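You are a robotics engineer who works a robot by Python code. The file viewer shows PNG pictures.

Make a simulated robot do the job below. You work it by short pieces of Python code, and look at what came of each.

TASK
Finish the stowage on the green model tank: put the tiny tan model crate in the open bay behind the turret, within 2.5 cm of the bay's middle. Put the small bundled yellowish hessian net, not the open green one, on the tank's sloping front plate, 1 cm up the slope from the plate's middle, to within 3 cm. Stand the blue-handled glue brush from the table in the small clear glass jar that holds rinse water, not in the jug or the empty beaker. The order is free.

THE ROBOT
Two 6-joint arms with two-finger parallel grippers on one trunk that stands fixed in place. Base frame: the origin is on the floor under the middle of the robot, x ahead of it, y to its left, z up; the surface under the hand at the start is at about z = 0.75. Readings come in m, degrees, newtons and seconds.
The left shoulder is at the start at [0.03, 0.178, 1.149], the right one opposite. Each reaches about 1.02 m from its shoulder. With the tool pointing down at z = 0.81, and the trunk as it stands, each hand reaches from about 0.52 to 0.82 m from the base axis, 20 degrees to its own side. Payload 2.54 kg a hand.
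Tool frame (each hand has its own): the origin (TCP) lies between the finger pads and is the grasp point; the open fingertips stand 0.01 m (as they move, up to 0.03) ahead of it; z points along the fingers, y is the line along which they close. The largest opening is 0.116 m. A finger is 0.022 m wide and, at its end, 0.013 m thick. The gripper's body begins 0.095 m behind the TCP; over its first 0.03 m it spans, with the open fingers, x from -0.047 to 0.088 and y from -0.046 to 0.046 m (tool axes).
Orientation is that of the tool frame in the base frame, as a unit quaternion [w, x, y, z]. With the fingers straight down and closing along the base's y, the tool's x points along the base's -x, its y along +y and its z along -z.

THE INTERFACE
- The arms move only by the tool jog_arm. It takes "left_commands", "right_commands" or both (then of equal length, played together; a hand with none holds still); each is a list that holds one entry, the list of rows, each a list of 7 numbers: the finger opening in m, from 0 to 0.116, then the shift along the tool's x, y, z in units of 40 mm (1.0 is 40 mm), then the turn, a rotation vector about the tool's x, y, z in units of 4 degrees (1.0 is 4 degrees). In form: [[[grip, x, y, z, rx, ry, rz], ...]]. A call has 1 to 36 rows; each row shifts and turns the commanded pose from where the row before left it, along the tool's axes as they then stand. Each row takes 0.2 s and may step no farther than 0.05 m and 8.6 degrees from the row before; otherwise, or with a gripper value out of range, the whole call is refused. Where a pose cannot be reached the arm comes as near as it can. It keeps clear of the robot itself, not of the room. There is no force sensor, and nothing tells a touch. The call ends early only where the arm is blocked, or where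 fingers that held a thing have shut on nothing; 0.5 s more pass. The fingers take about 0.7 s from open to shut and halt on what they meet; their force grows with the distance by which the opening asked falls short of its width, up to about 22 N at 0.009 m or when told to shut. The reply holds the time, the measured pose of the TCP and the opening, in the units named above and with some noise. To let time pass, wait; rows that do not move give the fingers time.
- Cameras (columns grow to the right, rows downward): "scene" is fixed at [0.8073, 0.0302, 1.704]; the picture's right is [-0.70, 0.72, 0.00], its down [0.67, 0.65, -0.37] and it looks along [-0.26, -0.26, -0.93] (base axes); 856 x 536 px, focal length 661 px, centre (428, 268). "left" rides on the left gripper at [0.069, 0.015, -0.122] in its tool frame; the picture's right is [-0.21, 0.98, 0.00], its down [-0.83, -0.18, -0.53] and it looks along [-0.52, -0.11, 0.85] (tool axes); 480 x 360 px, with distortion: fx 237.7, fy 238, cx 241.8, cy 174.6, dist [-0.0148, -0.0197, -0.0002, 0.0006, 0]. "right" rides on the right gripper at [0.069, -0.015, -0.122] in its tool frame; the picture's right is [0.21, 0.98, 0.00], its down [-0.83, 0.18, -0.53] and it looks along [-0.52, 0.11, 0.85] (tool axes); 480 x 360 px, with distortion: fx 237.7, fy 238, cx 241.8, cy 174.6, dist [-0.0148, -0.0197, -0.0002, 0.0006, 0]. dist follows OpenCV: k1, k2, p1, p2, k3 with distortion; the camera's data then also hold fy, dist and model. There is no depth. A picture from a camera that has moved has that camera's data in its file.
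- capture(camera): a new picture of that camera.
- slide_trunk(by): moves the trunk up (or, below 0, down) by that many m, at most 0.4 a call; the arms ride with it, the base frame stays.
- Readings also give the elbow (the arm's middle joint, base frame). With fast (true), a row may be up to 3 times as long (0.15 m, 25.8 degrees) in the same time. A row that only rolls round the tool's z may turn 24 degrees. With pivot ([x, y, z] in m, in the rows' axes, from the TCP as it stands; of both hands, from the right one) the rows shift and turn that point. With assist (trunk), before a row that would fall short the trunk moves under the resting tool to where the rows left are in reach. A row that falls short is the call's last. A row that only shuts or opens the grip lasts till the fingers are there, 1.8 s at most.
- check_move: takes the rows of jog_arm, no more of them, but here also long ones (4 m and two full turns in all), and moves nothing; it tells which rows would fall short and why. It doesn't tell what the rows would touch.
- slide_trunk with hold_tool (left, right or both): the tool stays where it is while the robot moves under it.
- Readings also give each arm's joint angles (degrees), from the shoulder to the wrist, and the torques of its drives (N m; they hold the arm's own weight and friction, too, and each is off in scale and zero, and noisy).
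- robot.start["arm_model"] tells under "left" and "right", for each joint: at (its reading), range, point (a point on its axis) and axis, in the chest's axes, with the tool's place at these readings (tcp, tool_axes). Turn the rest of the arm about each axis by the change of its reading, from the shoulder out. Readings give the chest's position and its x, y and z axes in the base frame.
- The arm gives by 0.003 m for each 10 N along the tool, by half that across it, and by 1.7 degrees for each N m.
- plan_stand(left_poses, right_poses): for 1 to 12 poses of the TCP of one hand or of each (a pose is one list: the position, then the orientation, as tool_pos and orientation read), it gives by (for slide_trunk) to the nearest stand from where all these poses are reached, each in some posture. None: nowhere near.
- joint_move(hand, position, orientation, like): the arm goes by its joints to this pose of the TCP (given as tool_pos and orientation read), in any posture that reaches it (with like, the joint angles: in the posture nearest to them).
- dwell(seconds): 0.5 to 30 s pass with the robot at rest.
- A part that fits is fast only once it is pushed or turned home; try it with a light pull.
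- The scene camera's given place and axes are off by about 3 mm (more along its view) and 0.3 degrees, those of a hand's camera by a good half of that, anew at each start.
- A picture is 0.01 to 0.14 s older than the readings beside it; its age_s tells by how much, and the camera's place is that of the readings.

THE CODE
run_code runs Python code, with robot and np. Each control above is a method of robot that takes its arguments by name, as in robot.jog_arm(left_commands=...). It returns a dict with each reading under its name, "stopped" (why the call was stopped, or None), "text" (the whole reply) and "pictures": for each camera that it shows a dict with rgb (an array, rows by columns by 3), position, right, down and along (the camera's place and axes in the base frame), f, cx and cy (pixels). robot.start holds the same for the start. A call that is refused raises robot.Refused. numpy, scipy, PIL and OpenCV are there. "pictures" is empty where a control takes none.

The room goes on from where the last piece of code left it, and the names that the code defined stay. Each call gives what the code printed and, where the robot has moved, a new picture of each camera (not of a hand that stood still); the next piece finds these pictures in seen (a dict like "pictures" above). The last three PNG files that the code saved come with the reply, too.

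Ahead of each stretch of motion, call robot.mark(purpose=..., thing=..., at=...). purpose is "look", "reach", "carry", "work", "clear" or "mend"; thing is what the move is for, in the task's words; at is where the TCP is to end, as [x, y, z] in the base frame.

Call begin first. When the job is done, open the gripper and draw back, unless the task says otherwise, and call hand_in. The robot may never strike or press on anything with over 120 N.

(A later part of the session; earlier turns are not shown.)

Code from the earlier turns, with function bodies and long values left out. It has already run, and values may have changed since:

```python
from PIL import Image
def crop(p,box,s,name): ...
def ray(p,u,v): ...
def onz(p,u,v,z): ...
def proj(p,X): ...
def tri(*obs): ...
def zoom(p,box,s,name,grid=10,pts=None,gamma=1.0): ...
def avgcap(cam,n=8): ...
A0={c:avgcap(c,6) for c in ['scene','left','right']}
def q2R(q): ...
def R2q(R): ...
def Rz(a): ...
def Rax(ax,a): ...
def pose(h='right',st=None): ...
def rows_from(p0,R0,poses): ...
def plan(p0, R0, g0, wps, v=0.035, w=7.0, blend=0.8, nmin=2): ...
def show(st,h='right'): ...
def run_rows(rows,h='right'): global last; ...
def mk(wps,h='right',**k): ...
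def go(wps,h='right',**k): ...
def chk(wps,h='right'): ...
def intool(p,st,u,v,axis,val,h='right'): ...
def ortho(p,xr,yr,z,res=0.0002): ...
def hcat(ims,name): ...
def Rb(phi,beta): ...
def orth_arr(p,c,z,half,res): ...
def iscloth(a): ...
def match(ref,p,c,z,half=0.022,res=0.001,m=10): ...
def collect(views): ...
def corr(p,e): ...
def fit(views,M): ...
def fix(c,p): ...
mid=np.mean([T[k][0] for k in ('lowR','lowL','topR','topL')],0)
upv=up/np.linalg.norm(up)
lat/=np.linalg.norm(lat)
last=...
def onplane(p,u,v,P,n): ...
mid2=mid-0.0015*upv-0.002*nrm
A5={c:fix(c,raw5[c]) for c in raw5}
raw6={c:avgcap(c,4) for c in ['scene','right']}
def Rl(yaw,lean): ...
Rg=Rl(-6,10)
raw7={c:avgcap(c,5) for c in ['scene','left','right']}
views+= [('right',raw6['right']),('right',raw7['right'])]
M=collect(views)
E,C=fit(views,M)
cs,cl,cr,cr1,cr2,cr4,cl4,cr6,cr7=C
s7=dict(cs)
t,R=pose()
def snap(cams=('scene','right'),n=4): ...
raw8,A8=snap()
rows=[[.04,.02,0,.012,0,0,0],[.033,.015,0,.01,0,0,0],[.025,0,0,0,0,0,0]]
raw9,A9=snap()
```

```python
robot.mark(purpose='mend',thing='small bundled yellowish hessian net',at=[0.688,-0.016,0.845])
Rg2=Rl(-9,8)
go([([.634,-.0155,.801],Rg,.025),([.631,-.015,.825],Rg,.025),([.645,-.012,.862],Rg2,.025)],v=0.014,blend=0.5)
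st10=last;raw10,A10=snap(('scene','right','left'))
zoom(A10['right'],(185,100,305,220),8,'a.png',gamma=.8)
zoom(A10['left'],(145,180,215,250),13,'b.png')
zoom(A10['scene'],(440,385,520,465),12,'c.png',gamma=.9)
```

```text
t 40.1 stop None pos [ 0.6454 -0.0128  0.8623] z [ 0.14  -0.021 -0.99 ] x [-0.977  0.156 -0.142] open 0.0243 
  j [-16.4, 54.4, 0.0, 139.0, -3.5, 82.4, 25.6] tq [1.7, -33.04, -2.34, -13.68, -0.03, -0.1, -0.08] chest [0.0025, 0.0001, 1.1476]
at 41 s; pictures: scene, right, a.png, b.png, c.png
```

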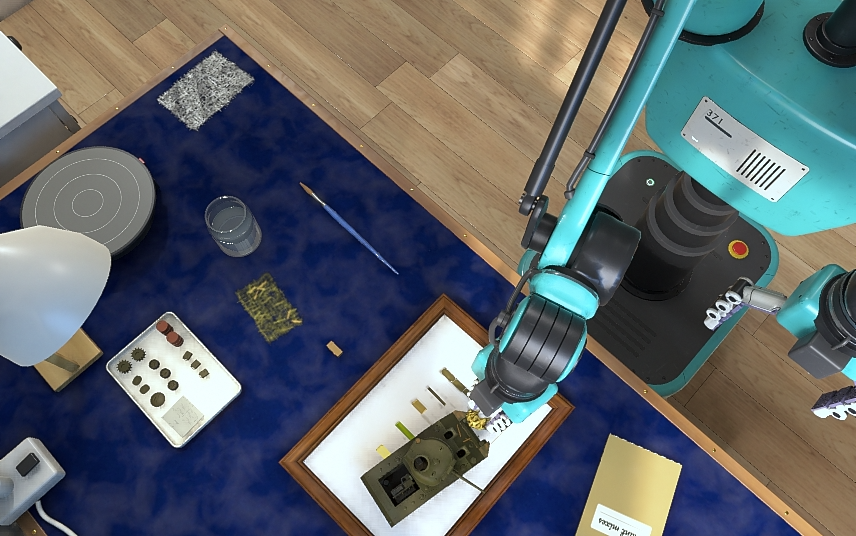

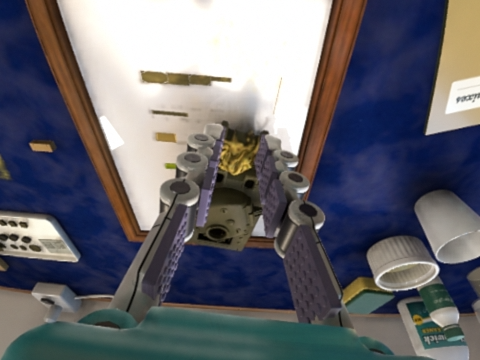

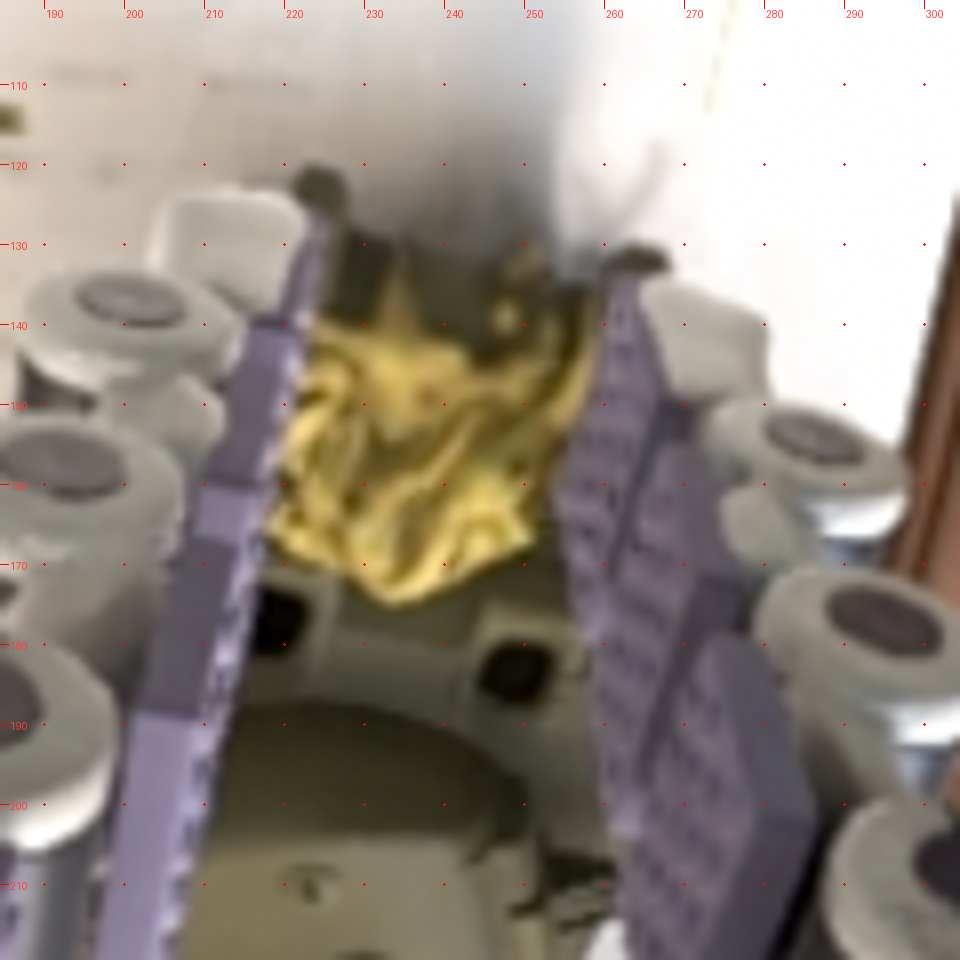

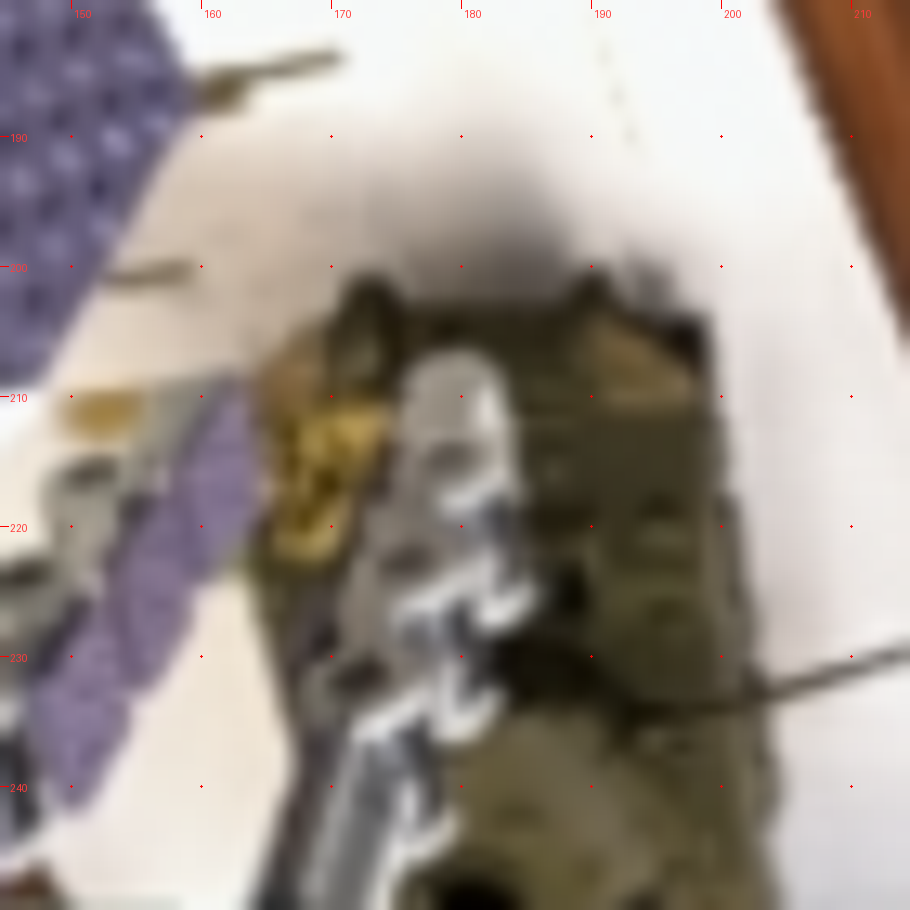

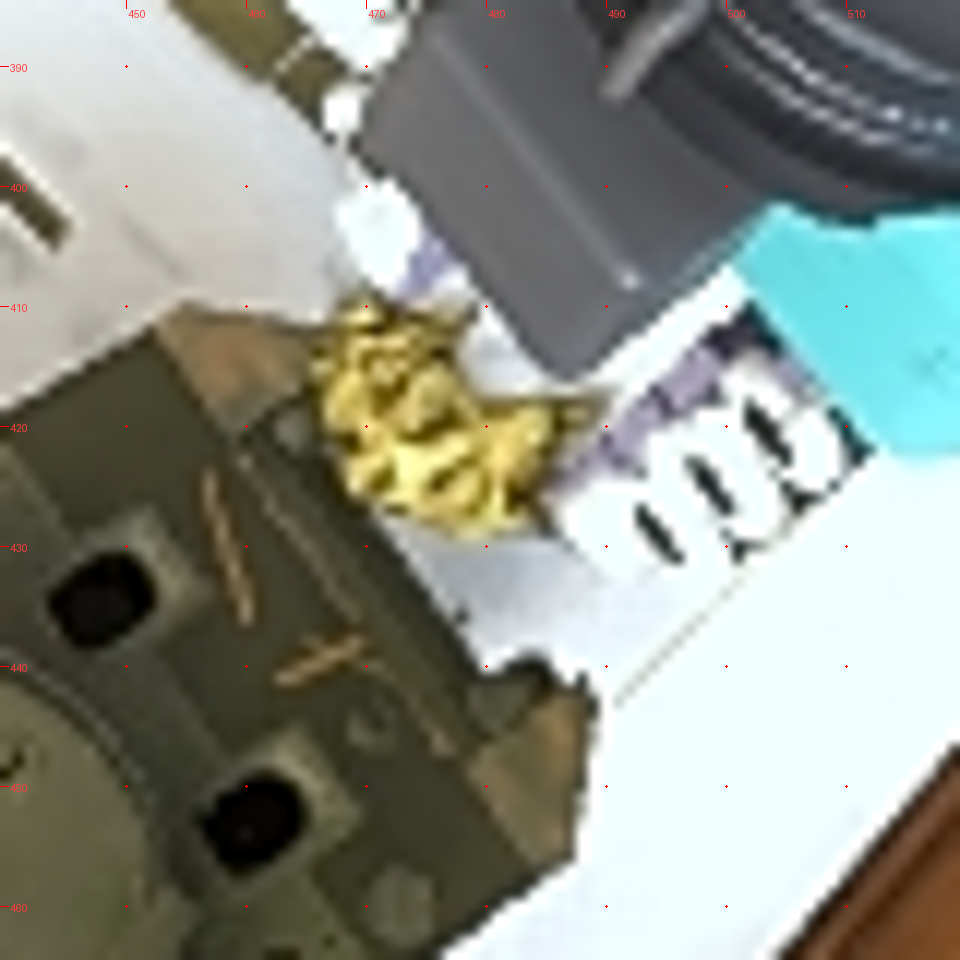

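```python
fw=np.array([lat[1],-lat[0],0]);Bt=np.stack([fw,lat,[0,0,1]]);O=np.array([mid[0],mid[1],0])
t,R=pose()
r10,s10,l10=A10['right'],A10['scene'],A10['left']
for nm,X in (('rear bulge',tri((r10,233.5,174),(s10,469,425),(l10,169,222.5))),('+y rear',tri((r10,250,166),(s10,479.5,428.5))),('-y rear',tri((r10,219,165),(s10,466,415)))):
    print(nm,X,(Bt@(X[0]-t)*1000).round(1))
for nm,X in (('hL',tri((r10,249,183.5),(s10,460.7,452.8),(cr7,248.5,201))),('hR',tri((cr7,218,193.5),(s10,447.8,434.6))),('hoodL front',tri((cr7,245.3,192.8),(s10,464.3,444.8))),('hoodR front',tri((cr7,226.7,188),(s10,456.5,434)))):
    print(nm,X,(Bt@(X[0]-O)*1000).round(1))
print('turret base',(Bt@(onz(cr7,230,204,.8125)-O)*1000).round(1),'top edge',(Bt@(onz(cr7,233,196.5,.8125)-O)*1000).round(1))
```

```text
rear bulge (array([ 0.673 , -0.0189,  0.8371]), [0.0036, 0.0026, 0.0054]) [ 28.2  -1.1 -25.2]
+y rear (array([ 0.6687, -0.0046,  0.8335]), [0.0009, 0.0009]) [ 21.5  12.2 -28.8]
-y rear (array([ 0.6686, -0.028 ,  0.8348]), [0.0016, 0.0016]) [ 25.5 -10.8 -27.5]
hL (array([ 0.7055, -0.0024,  0.8118]), [0.0009, 0.0007, 0.0004]) [ 12.8  16.1 811.8]
hR (array([ 0.7003, -0.0308,  0.8111]), [0.0003, 0.0003]) [ 12.8 -12.7 811.1]
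hoodL front (array([ 0.6948, -0.0067,  0.8117]), [0.0001, 0.0001]) [  3.1  10.  811.7]
hoodR front (array([ 0.6917, -0.0234,  0.8114]), [0.0, 0.0]) [  3.   -7.  811.4]
turret base [ 21.1   1.  812.5] top edge [ 10.4   0.9 812.5]
at 41 s; pictures: none, as the robot has not moved
```

```python
def TK(a,b,z): return O+fw*a/1000+lat*b/1000+np.array([0,0,z])
Rq=Rl(-14,9)
robot.mark(purpose='mend',thing='small bundled yellowish hessian net',at=[float(a) for a in TK(-4,1.5,.8448)])
go([(TK(-10,1.5,.858),Rq,.025),(TK(-4.3,1.5,.8448),Rq,.025)],v=0.009,blend=0.5)
st11=last;raw11,A11=snap(('scene','right','left'));t,R=pose();print((Bt@(t-O)*1000).round(1))
zoom(A11['right'],(185,100,305,220),8,'a.png',gamma=.7)
zoom(A11['left'],(145,190,215,260),13,'b.png',gamma=.7)
zoom(A11['scene'],(425,400,505,480),12,'c.png',gamma=.8)
```

```text
t 42.7 stop None pos [ 0.6852 -0.0125  0.8442] z [ 0.15  -0.038 -0.988] x [-0.959  0.238 -0.155] open 0.0243 
  j [-15.8, 60.9, 0.0, 135.0, -4.5, 82.2, 30.1] tq [1.45, -34.49, -2.51, -13.8, -0.01, -0.11, -0.08] chest [0.0027, 0.0001, 1.1476]
[ -5.3   2.6 844.2]
at 43 s; pictures: scene, right, a.png, b.png, c.png
```

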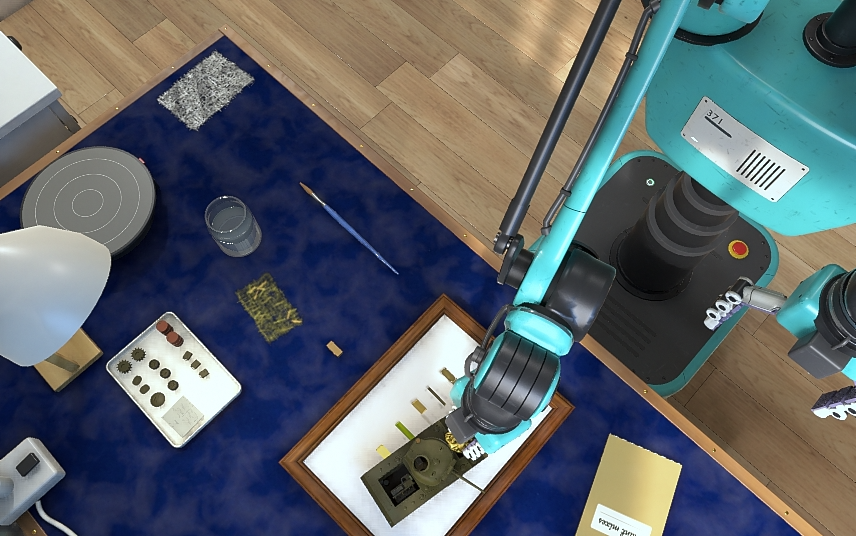

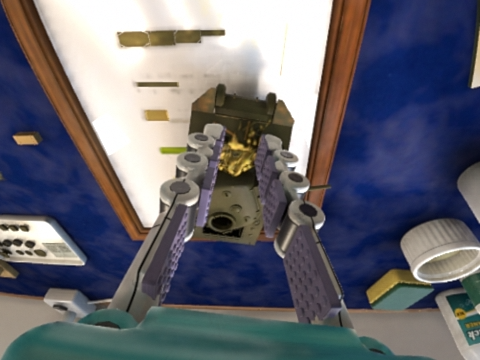

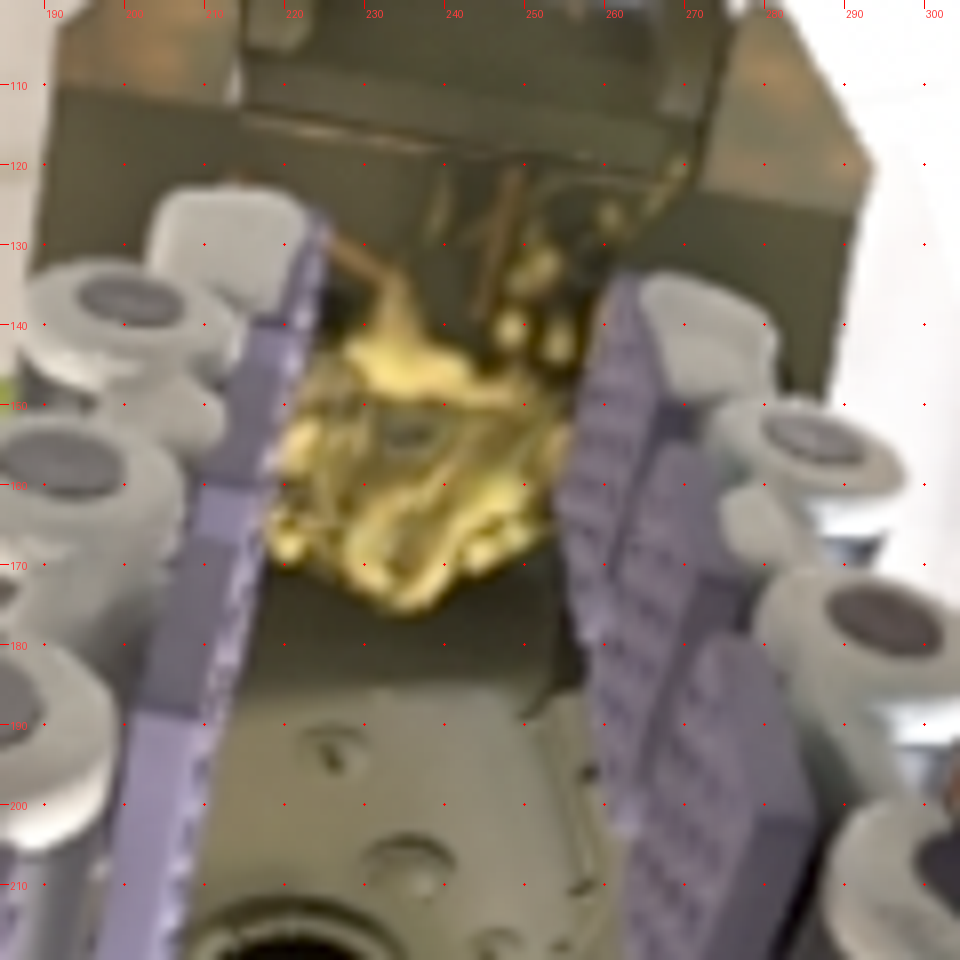

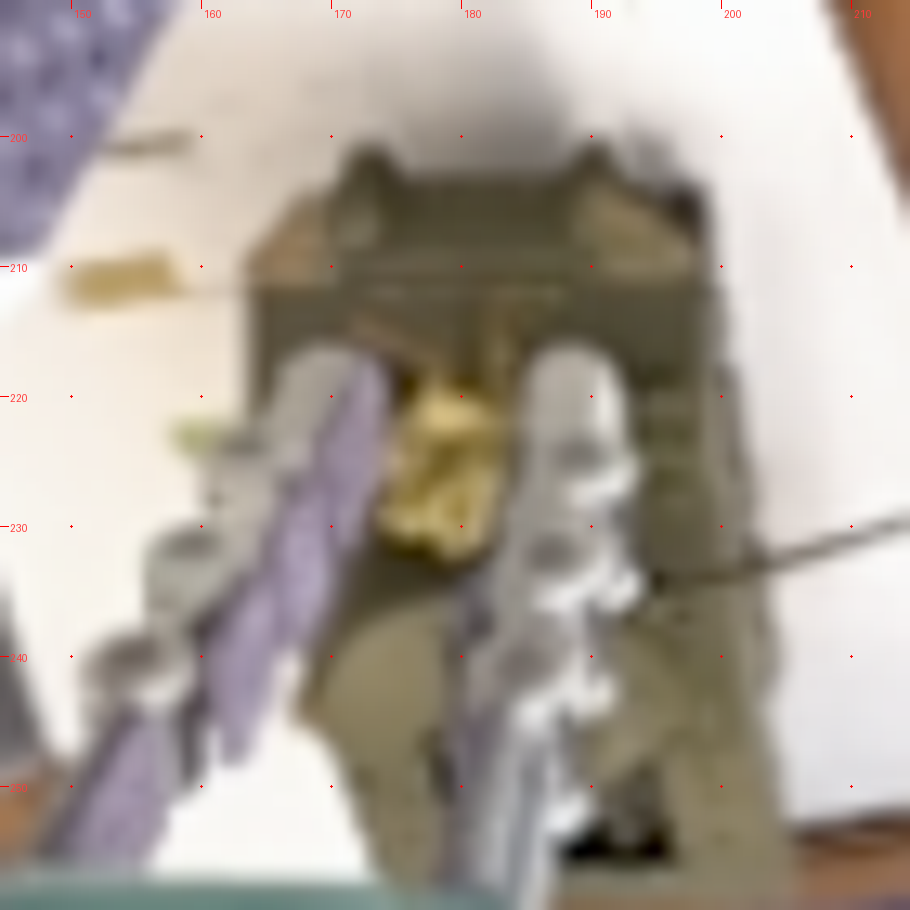

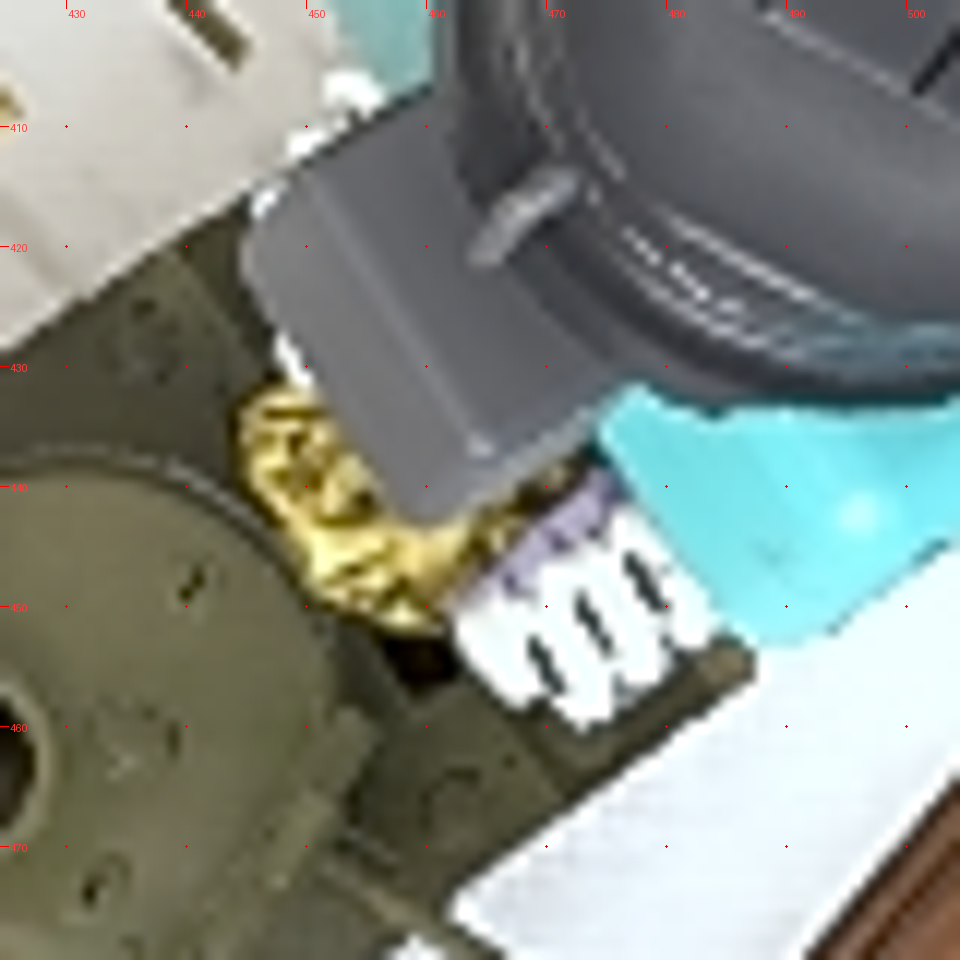

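```python
robot.mark(purpose='clear',thing='small bundled yellowish hessian net',at=[float(a) for a in TK(-2.5,2,.8445)])
t,R=pose();d=R.inv().apply(fw*0.0025)/0.04/6
gs=[.0285,.0285,.032,.032,.0355,.0355,.039,.039,.043,.047,.05]
rows=[[g]+([float(x) for x in d] if i<6 else [0,0,0])+[0,0,0] for i,g in enumerate(gs)]
run_rows(rows)
st12=last;raw12,A12=snap(('scene','right','left'));t,R=pose();print((Bt@(t-O)*1000).round(1))
zoom(A12['right'],(185,100,305,220),8,'a.png',gamma=.7)
zoom(A12['left'],(145,190,215,260),13,'b.png',gamma=.7)
zoom(A12['scene'],(425,400,505,480),12,'c.png',gamma=.8)
```

```text
t 45.4 stop None pos [ 0.6878 -0.0153  0.8449] z [ 0.148 -0.038 -0.988] x [-0.959  0.24  -0.153] open 0.0504 
  j [-15.5, 61.2, 0.0, 134.8, -4.3, 82.1, 29.8] tq [1.59, -34.52, -2.26, -14.15, -0.04, 0.03, -0.06] chest [0.0026, 0.0001, 1.1476]
[-2.300e+00  3.000e-01  8.449e+02]
at 45 s; pictures: scene, right, a.png, b.png, c.png
```

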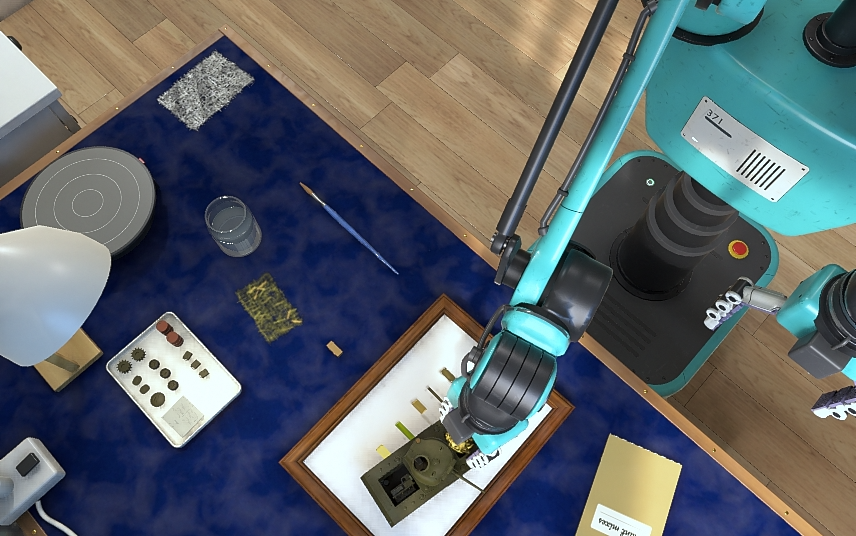

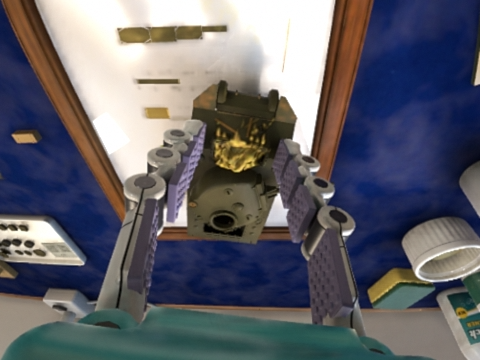

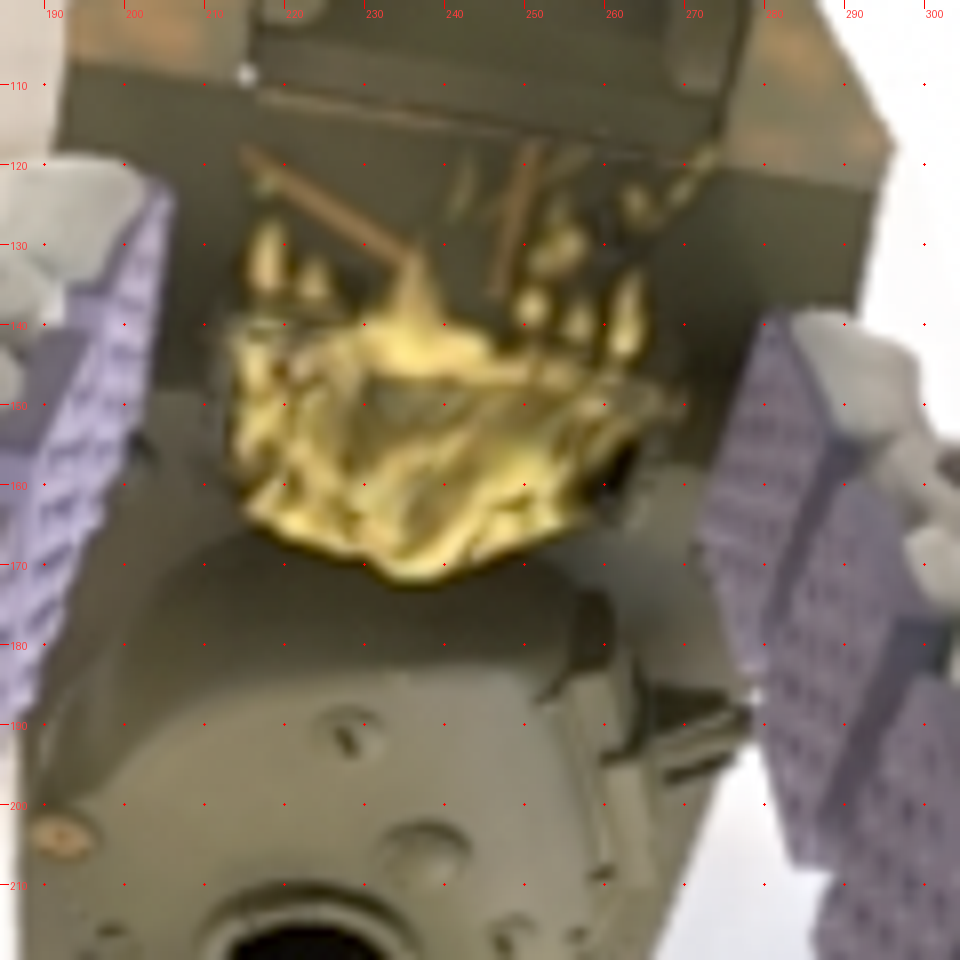

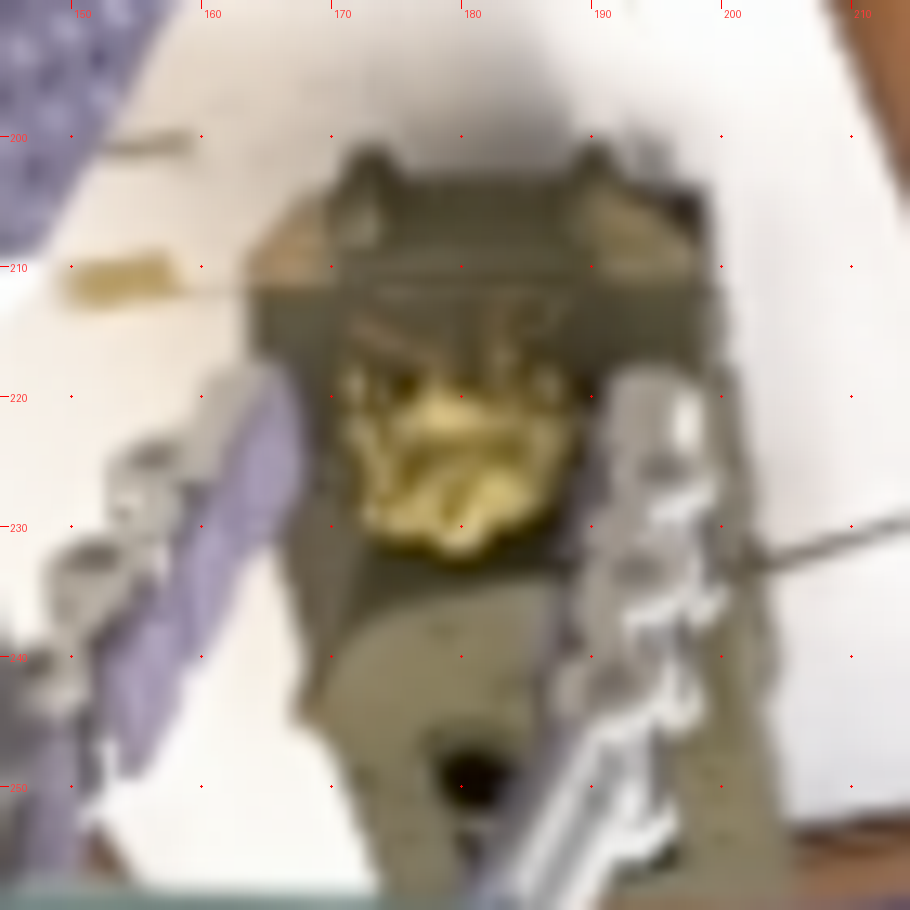

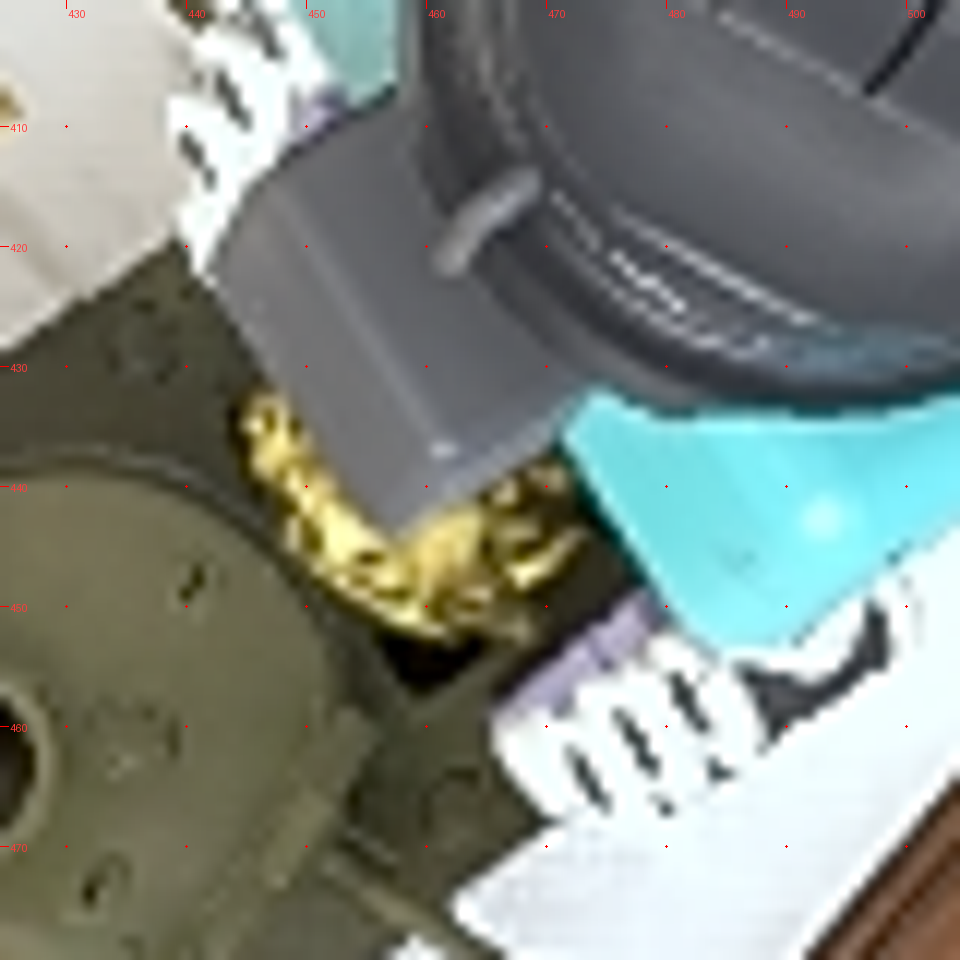

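```python
def zim(p,box,s,**k):
    zoom(p,box,s,'/tmp/t_.png',**k);return Image.open('/tmp/t_.png').copy()
sb=fix('scene',avgcap('scene',16))
hcat([zim(cs,(370,455,428,513),14,gamma=.45,grid=5),zim(sb,(370,455,428,513),14,gamma=.45,grid=5)],'a.png')
hcat([zim(cr,(322,232,362,267),18,gamma=.45,grid=5),zim(cr4,(305,95,340,145),16,gamma=.45,grid=5)],'b.png')
hcat([zim(A5['right'],(312,102,347,157),15,gamma=.45,grid=5),zim(cr6,(300,92,335,142),16,gamma=.45,grid=5)],'c.png')
```

```text
at 45 s; pictures: b.png, t_.png, c.png
```

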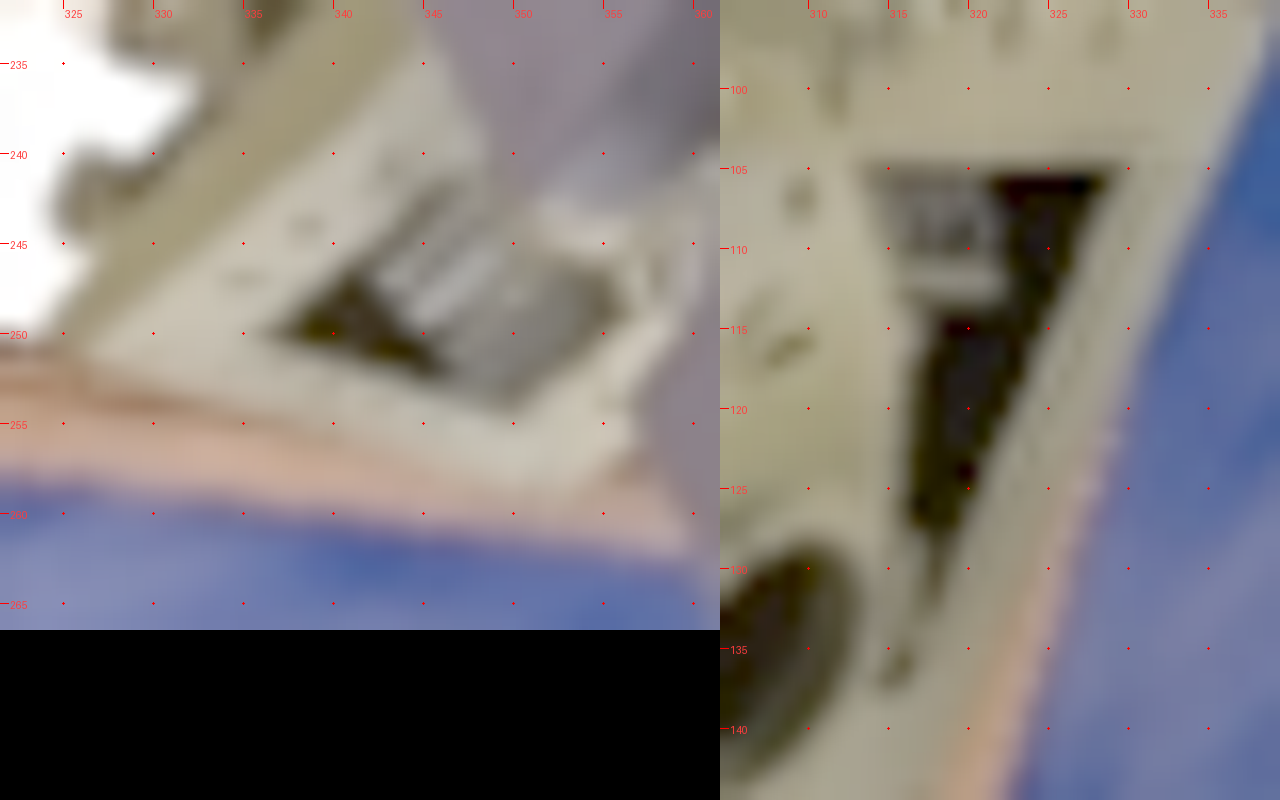

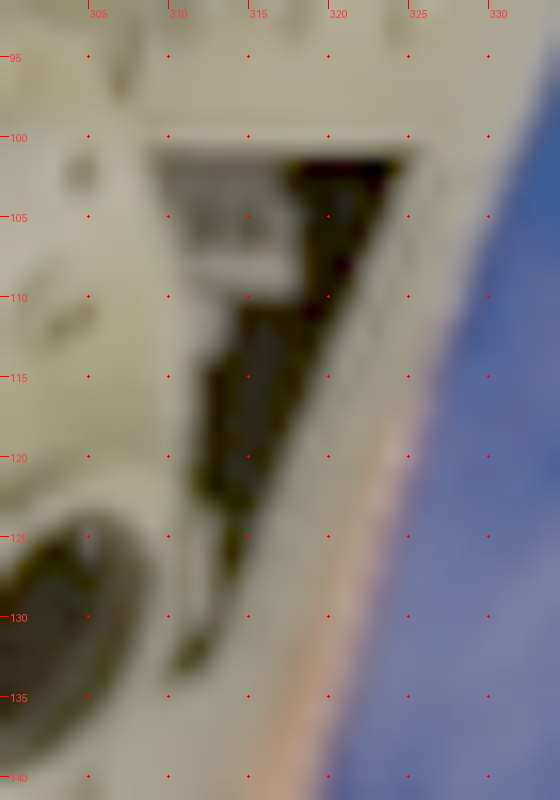

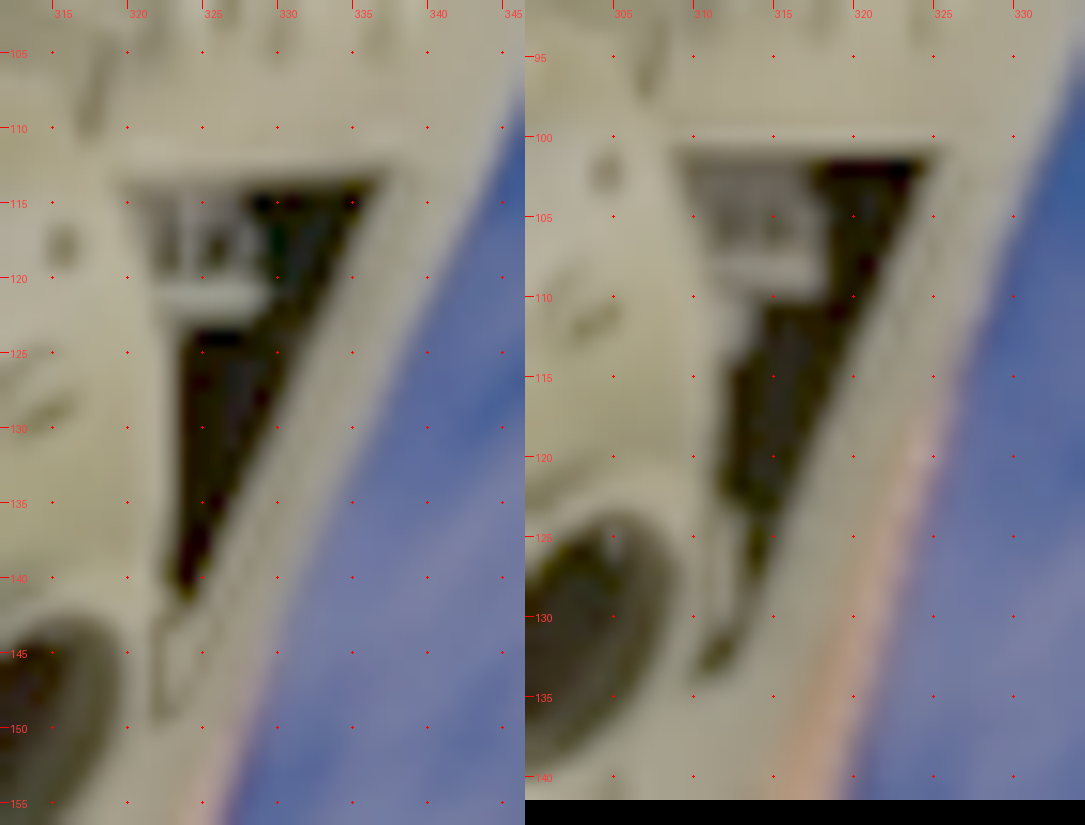

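View /workdir/runs/start0/a.png

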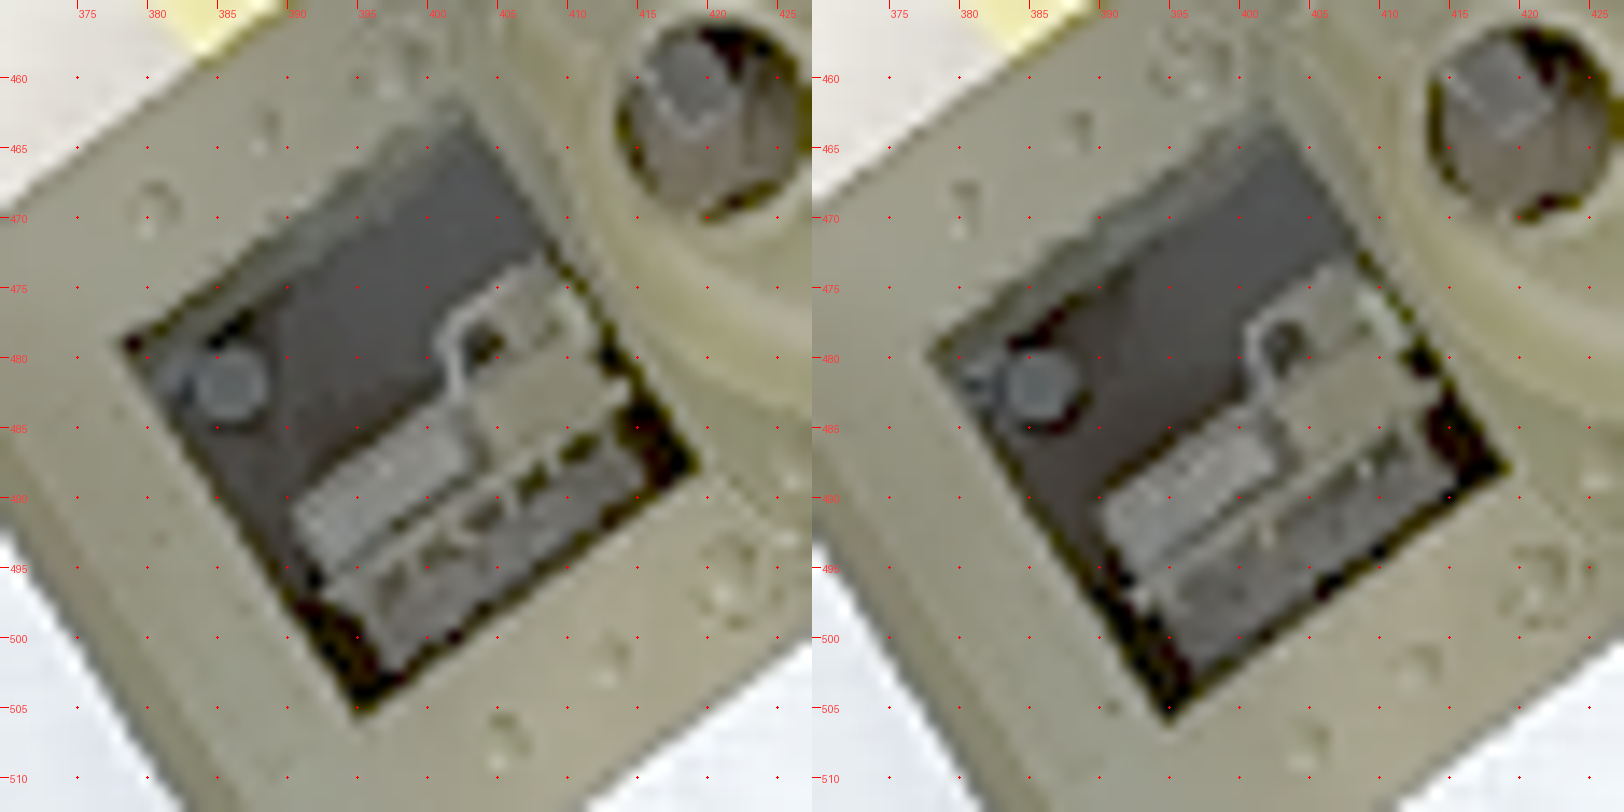

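```python
import io
def zim(p,box,s,**k):
    b=io.BytesIO();b.name='x.bmp';zoom(p,box,s,b,**k);b.seek(0);return Image.open(b).copy()
def tk(X): return (Bt@(np.array(X)-O)*1000).round(1)
for nm,X in (('engine top rear R corner',tri((cs,390,490.7),(cr4,322,113.8),(cr,343.3,249.3))),('engine top rear L',tri((cs,393,495.5),(cr4,322.5,111),(cr,345,250))),
             ('bay rear L',tri((cs,395.3,506),(cr4,329.7,104.8),(cr,350,254.7))),('bay rear R',tri((cs,378,479),(cr,336,250.3))),('bay front L',tri((cs,419.7,487.5),(cr,358,247.5))),
             ('round',tri((cs,385.8,481.7),(cr4,317.3,130)))):
    print(nm,X,tk(X[0]))
for uv,z in (((378,479),.807),((395.3,506),.807),((419.7,487.5),.811),((402.7,462),.811),((407,463),.828),((413,475),.828)): print(uv,tk(onz(cs,*uv,z)))
cr1=C[3]
top=[tri((cs,*a),(cr1,*b))[0] for a,b in (((325.7,345),(404,130.5)),((331,340),(392.7,130)),((342.5,351),(403,102)),((337.2,356),(415,102.5)))]
print(np.array(top),np.mean(top,0))
print('crate bottom corner', onplane(cr1,398.5,99.5,top[2],np.array([1,0,0])))
```

```text
engine top rear R corner (array([ 0.8046, -0.0343,  0.8013]), [0.0032, 0.0046, 0.0019]) [116.    2.5 801.3]
engine top rear L (array([ 0.8055, -0.0292,  0.8011]), [0.0015, 0.0026, 0.0017]) [116.    7.6 801.1]
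bay rear L (array([ 0.8105, -0.0185,  0.807 ]), [0.0005, 0.0007, 0.0004]) [119.  19. 807.]
bay rear R (array([ 0.803 , -0.0573,  0.8076]), [0.0005, 0.0005]) [118.6 -20.5 807.6]
bay front L (array([ 0.7761, -0.014 ,  0.8124]), [0.0038, 0.0038]) [ 84.4  17.3 812.4]
round (array([ 0.799 , -0.0472,  0.8084]), [0.0008, 0.0008]) [112.8 -11.2 808.4]
(378, 479) [118.9 -20.8 807. ]
(395.3, 506) [119.4  19.4 807. ]
(419.7, 487.5) [ 81.3  19.4 811. ]
(402.7, 462) [ 81.  -19.1 811. ]
(407, 463) [ 77.7 -13.3 828. ]
(413, 475) [ 79.9   3.1 828. ]
[[ 0.7253 -0.2523  0.7577]
 [ 0.7147 -0.2521  0.758 ]
 [ 0.7143 -0.2277  0.7582]
 [ 0.7248 -0.2278  0.7581]] [ 0.719775 -0.239975  0.758   ]
crate bottom corner [ 0.7143     -0.22745811  0.75146273]
at 45 s; pictures: none, as the robot has not moved
```

```python
crate=np.array([.7198,-.240,.754]);Rc=Rl(-91,6);zc=Rc.apply([0,0,1])
gc=np.array([.7198,-.240,.7528])-zc*0.0305
robot.mark(purpose='reach',thing='tiny tan model crate',at=[float(a) for a in gc])
go([(TK(-7,1,.88),Rq,.05),([.70,-.13,.885],Rl(-55,7),.04),(gc-zc*0.04,Rc,.03)],v=0.03,w=7,blend=0.6)
st13=last;raw13,A13=snap(('scene','right','left'))
zoom(A13['right'],(200,85,290,175),10,'a.png',pts=top)
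zoom(A13['scene'],(425,400,505,480),12,'c.png',gamma=.8,pts=[mid2+.01*upv])
```

```text
t 49.7 stop None pos [ 0.7203 -0.2311  0.8228] z [ 0.003 -0.103 -0.995] x [ 0.019  0.995 -0.103] open 0.0313 
  j [2.3, 69.4, 0.0, 128.5, -6.0, 89.4, 88.7] tq [1.1, -37.03, -2.1, -14.99, -0.05, 0.16, -0.04] chest [0.0041, -0.0005, 1.1479]
at 50 s; pictures: scene, right, a.png, c.png
```

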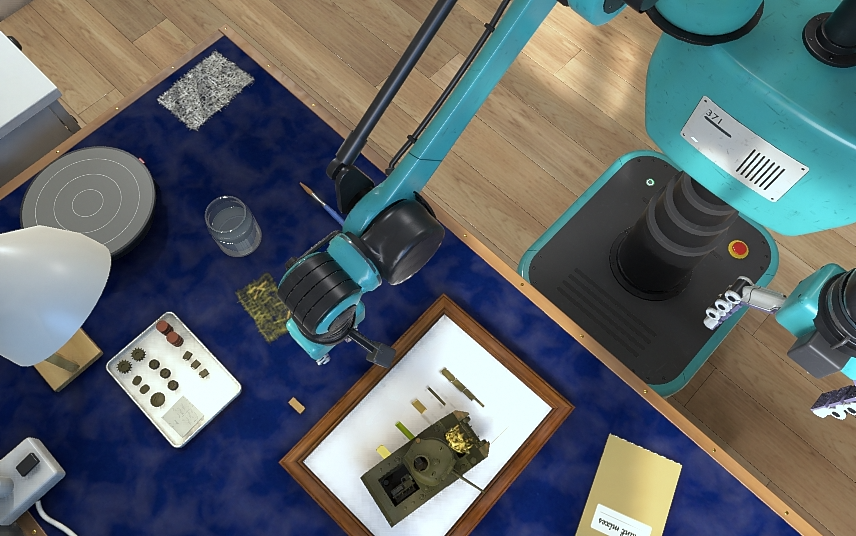

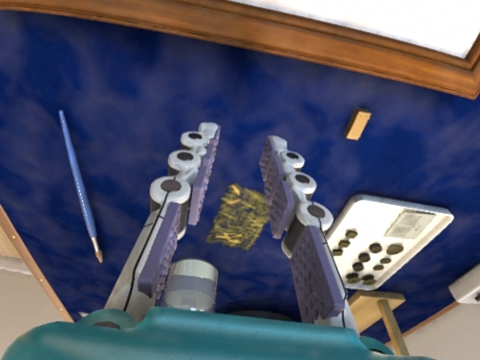

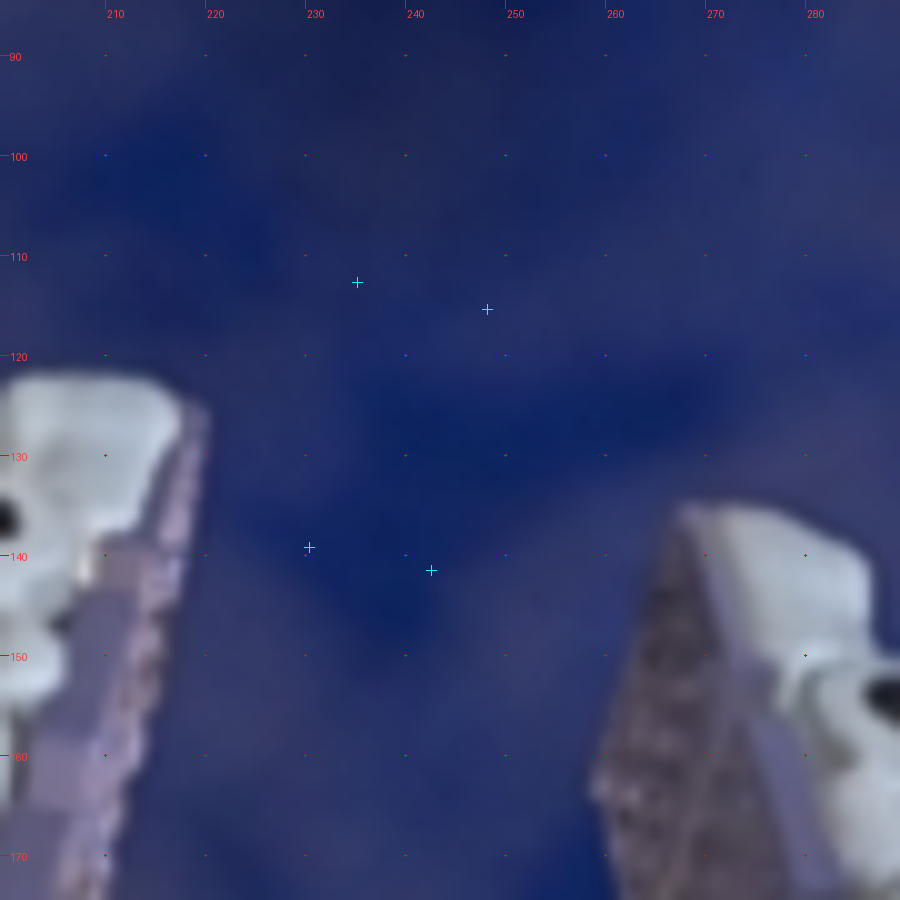

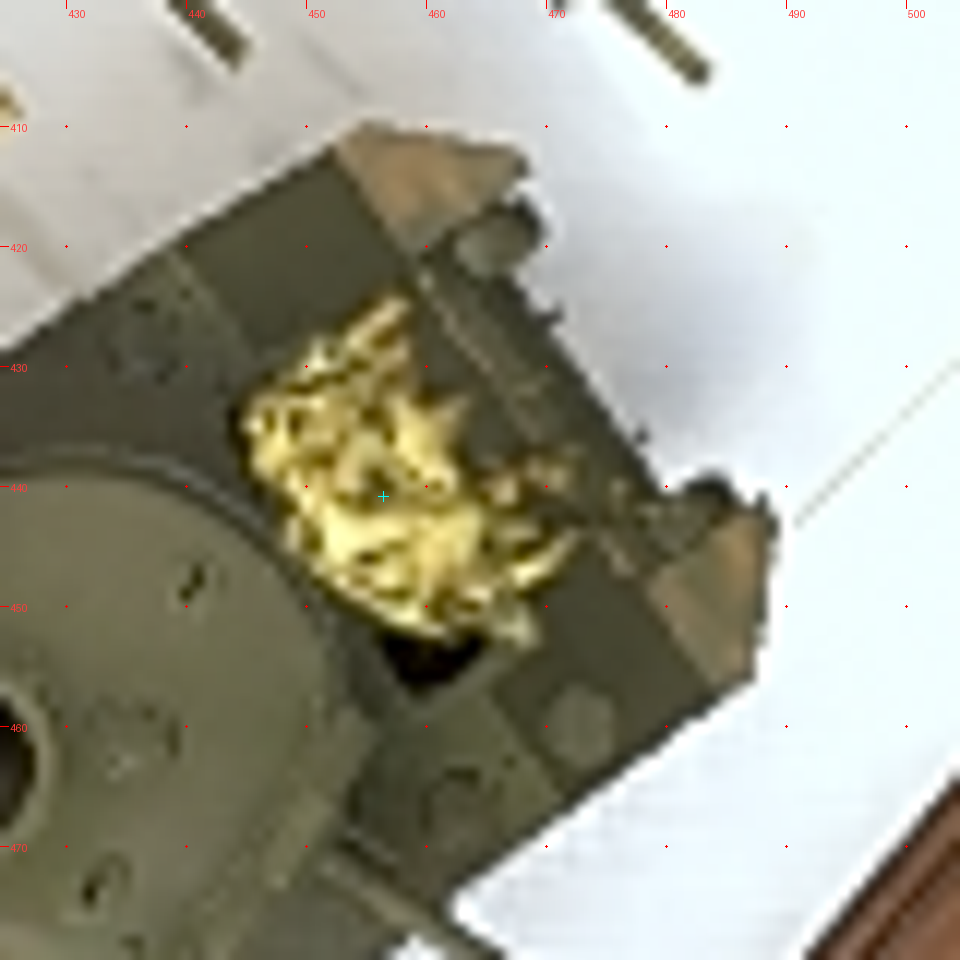

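```python
raw13,A13=snap(('scene','right','left'),6)
hcat([zim(A13['scene'],(280,390,315,422),22,grid=5),zim(A13['right'],(335,100,380,148),16,grid=5)],'a.png')
d=np.abs(A13['scene']['rgb'].astype(int)-A0['scene']['rgb'].astype(int)).max(2)
Image.fromarray((d*3).clip(0,255).astype(np.uint8)).save('b.png')
print(onz(A13['scene'],297,405,.758))
```

```text
[ 0.81318949 -0.21690071  0.758     ]
at 50 s; pictures: a.png, b.png
```

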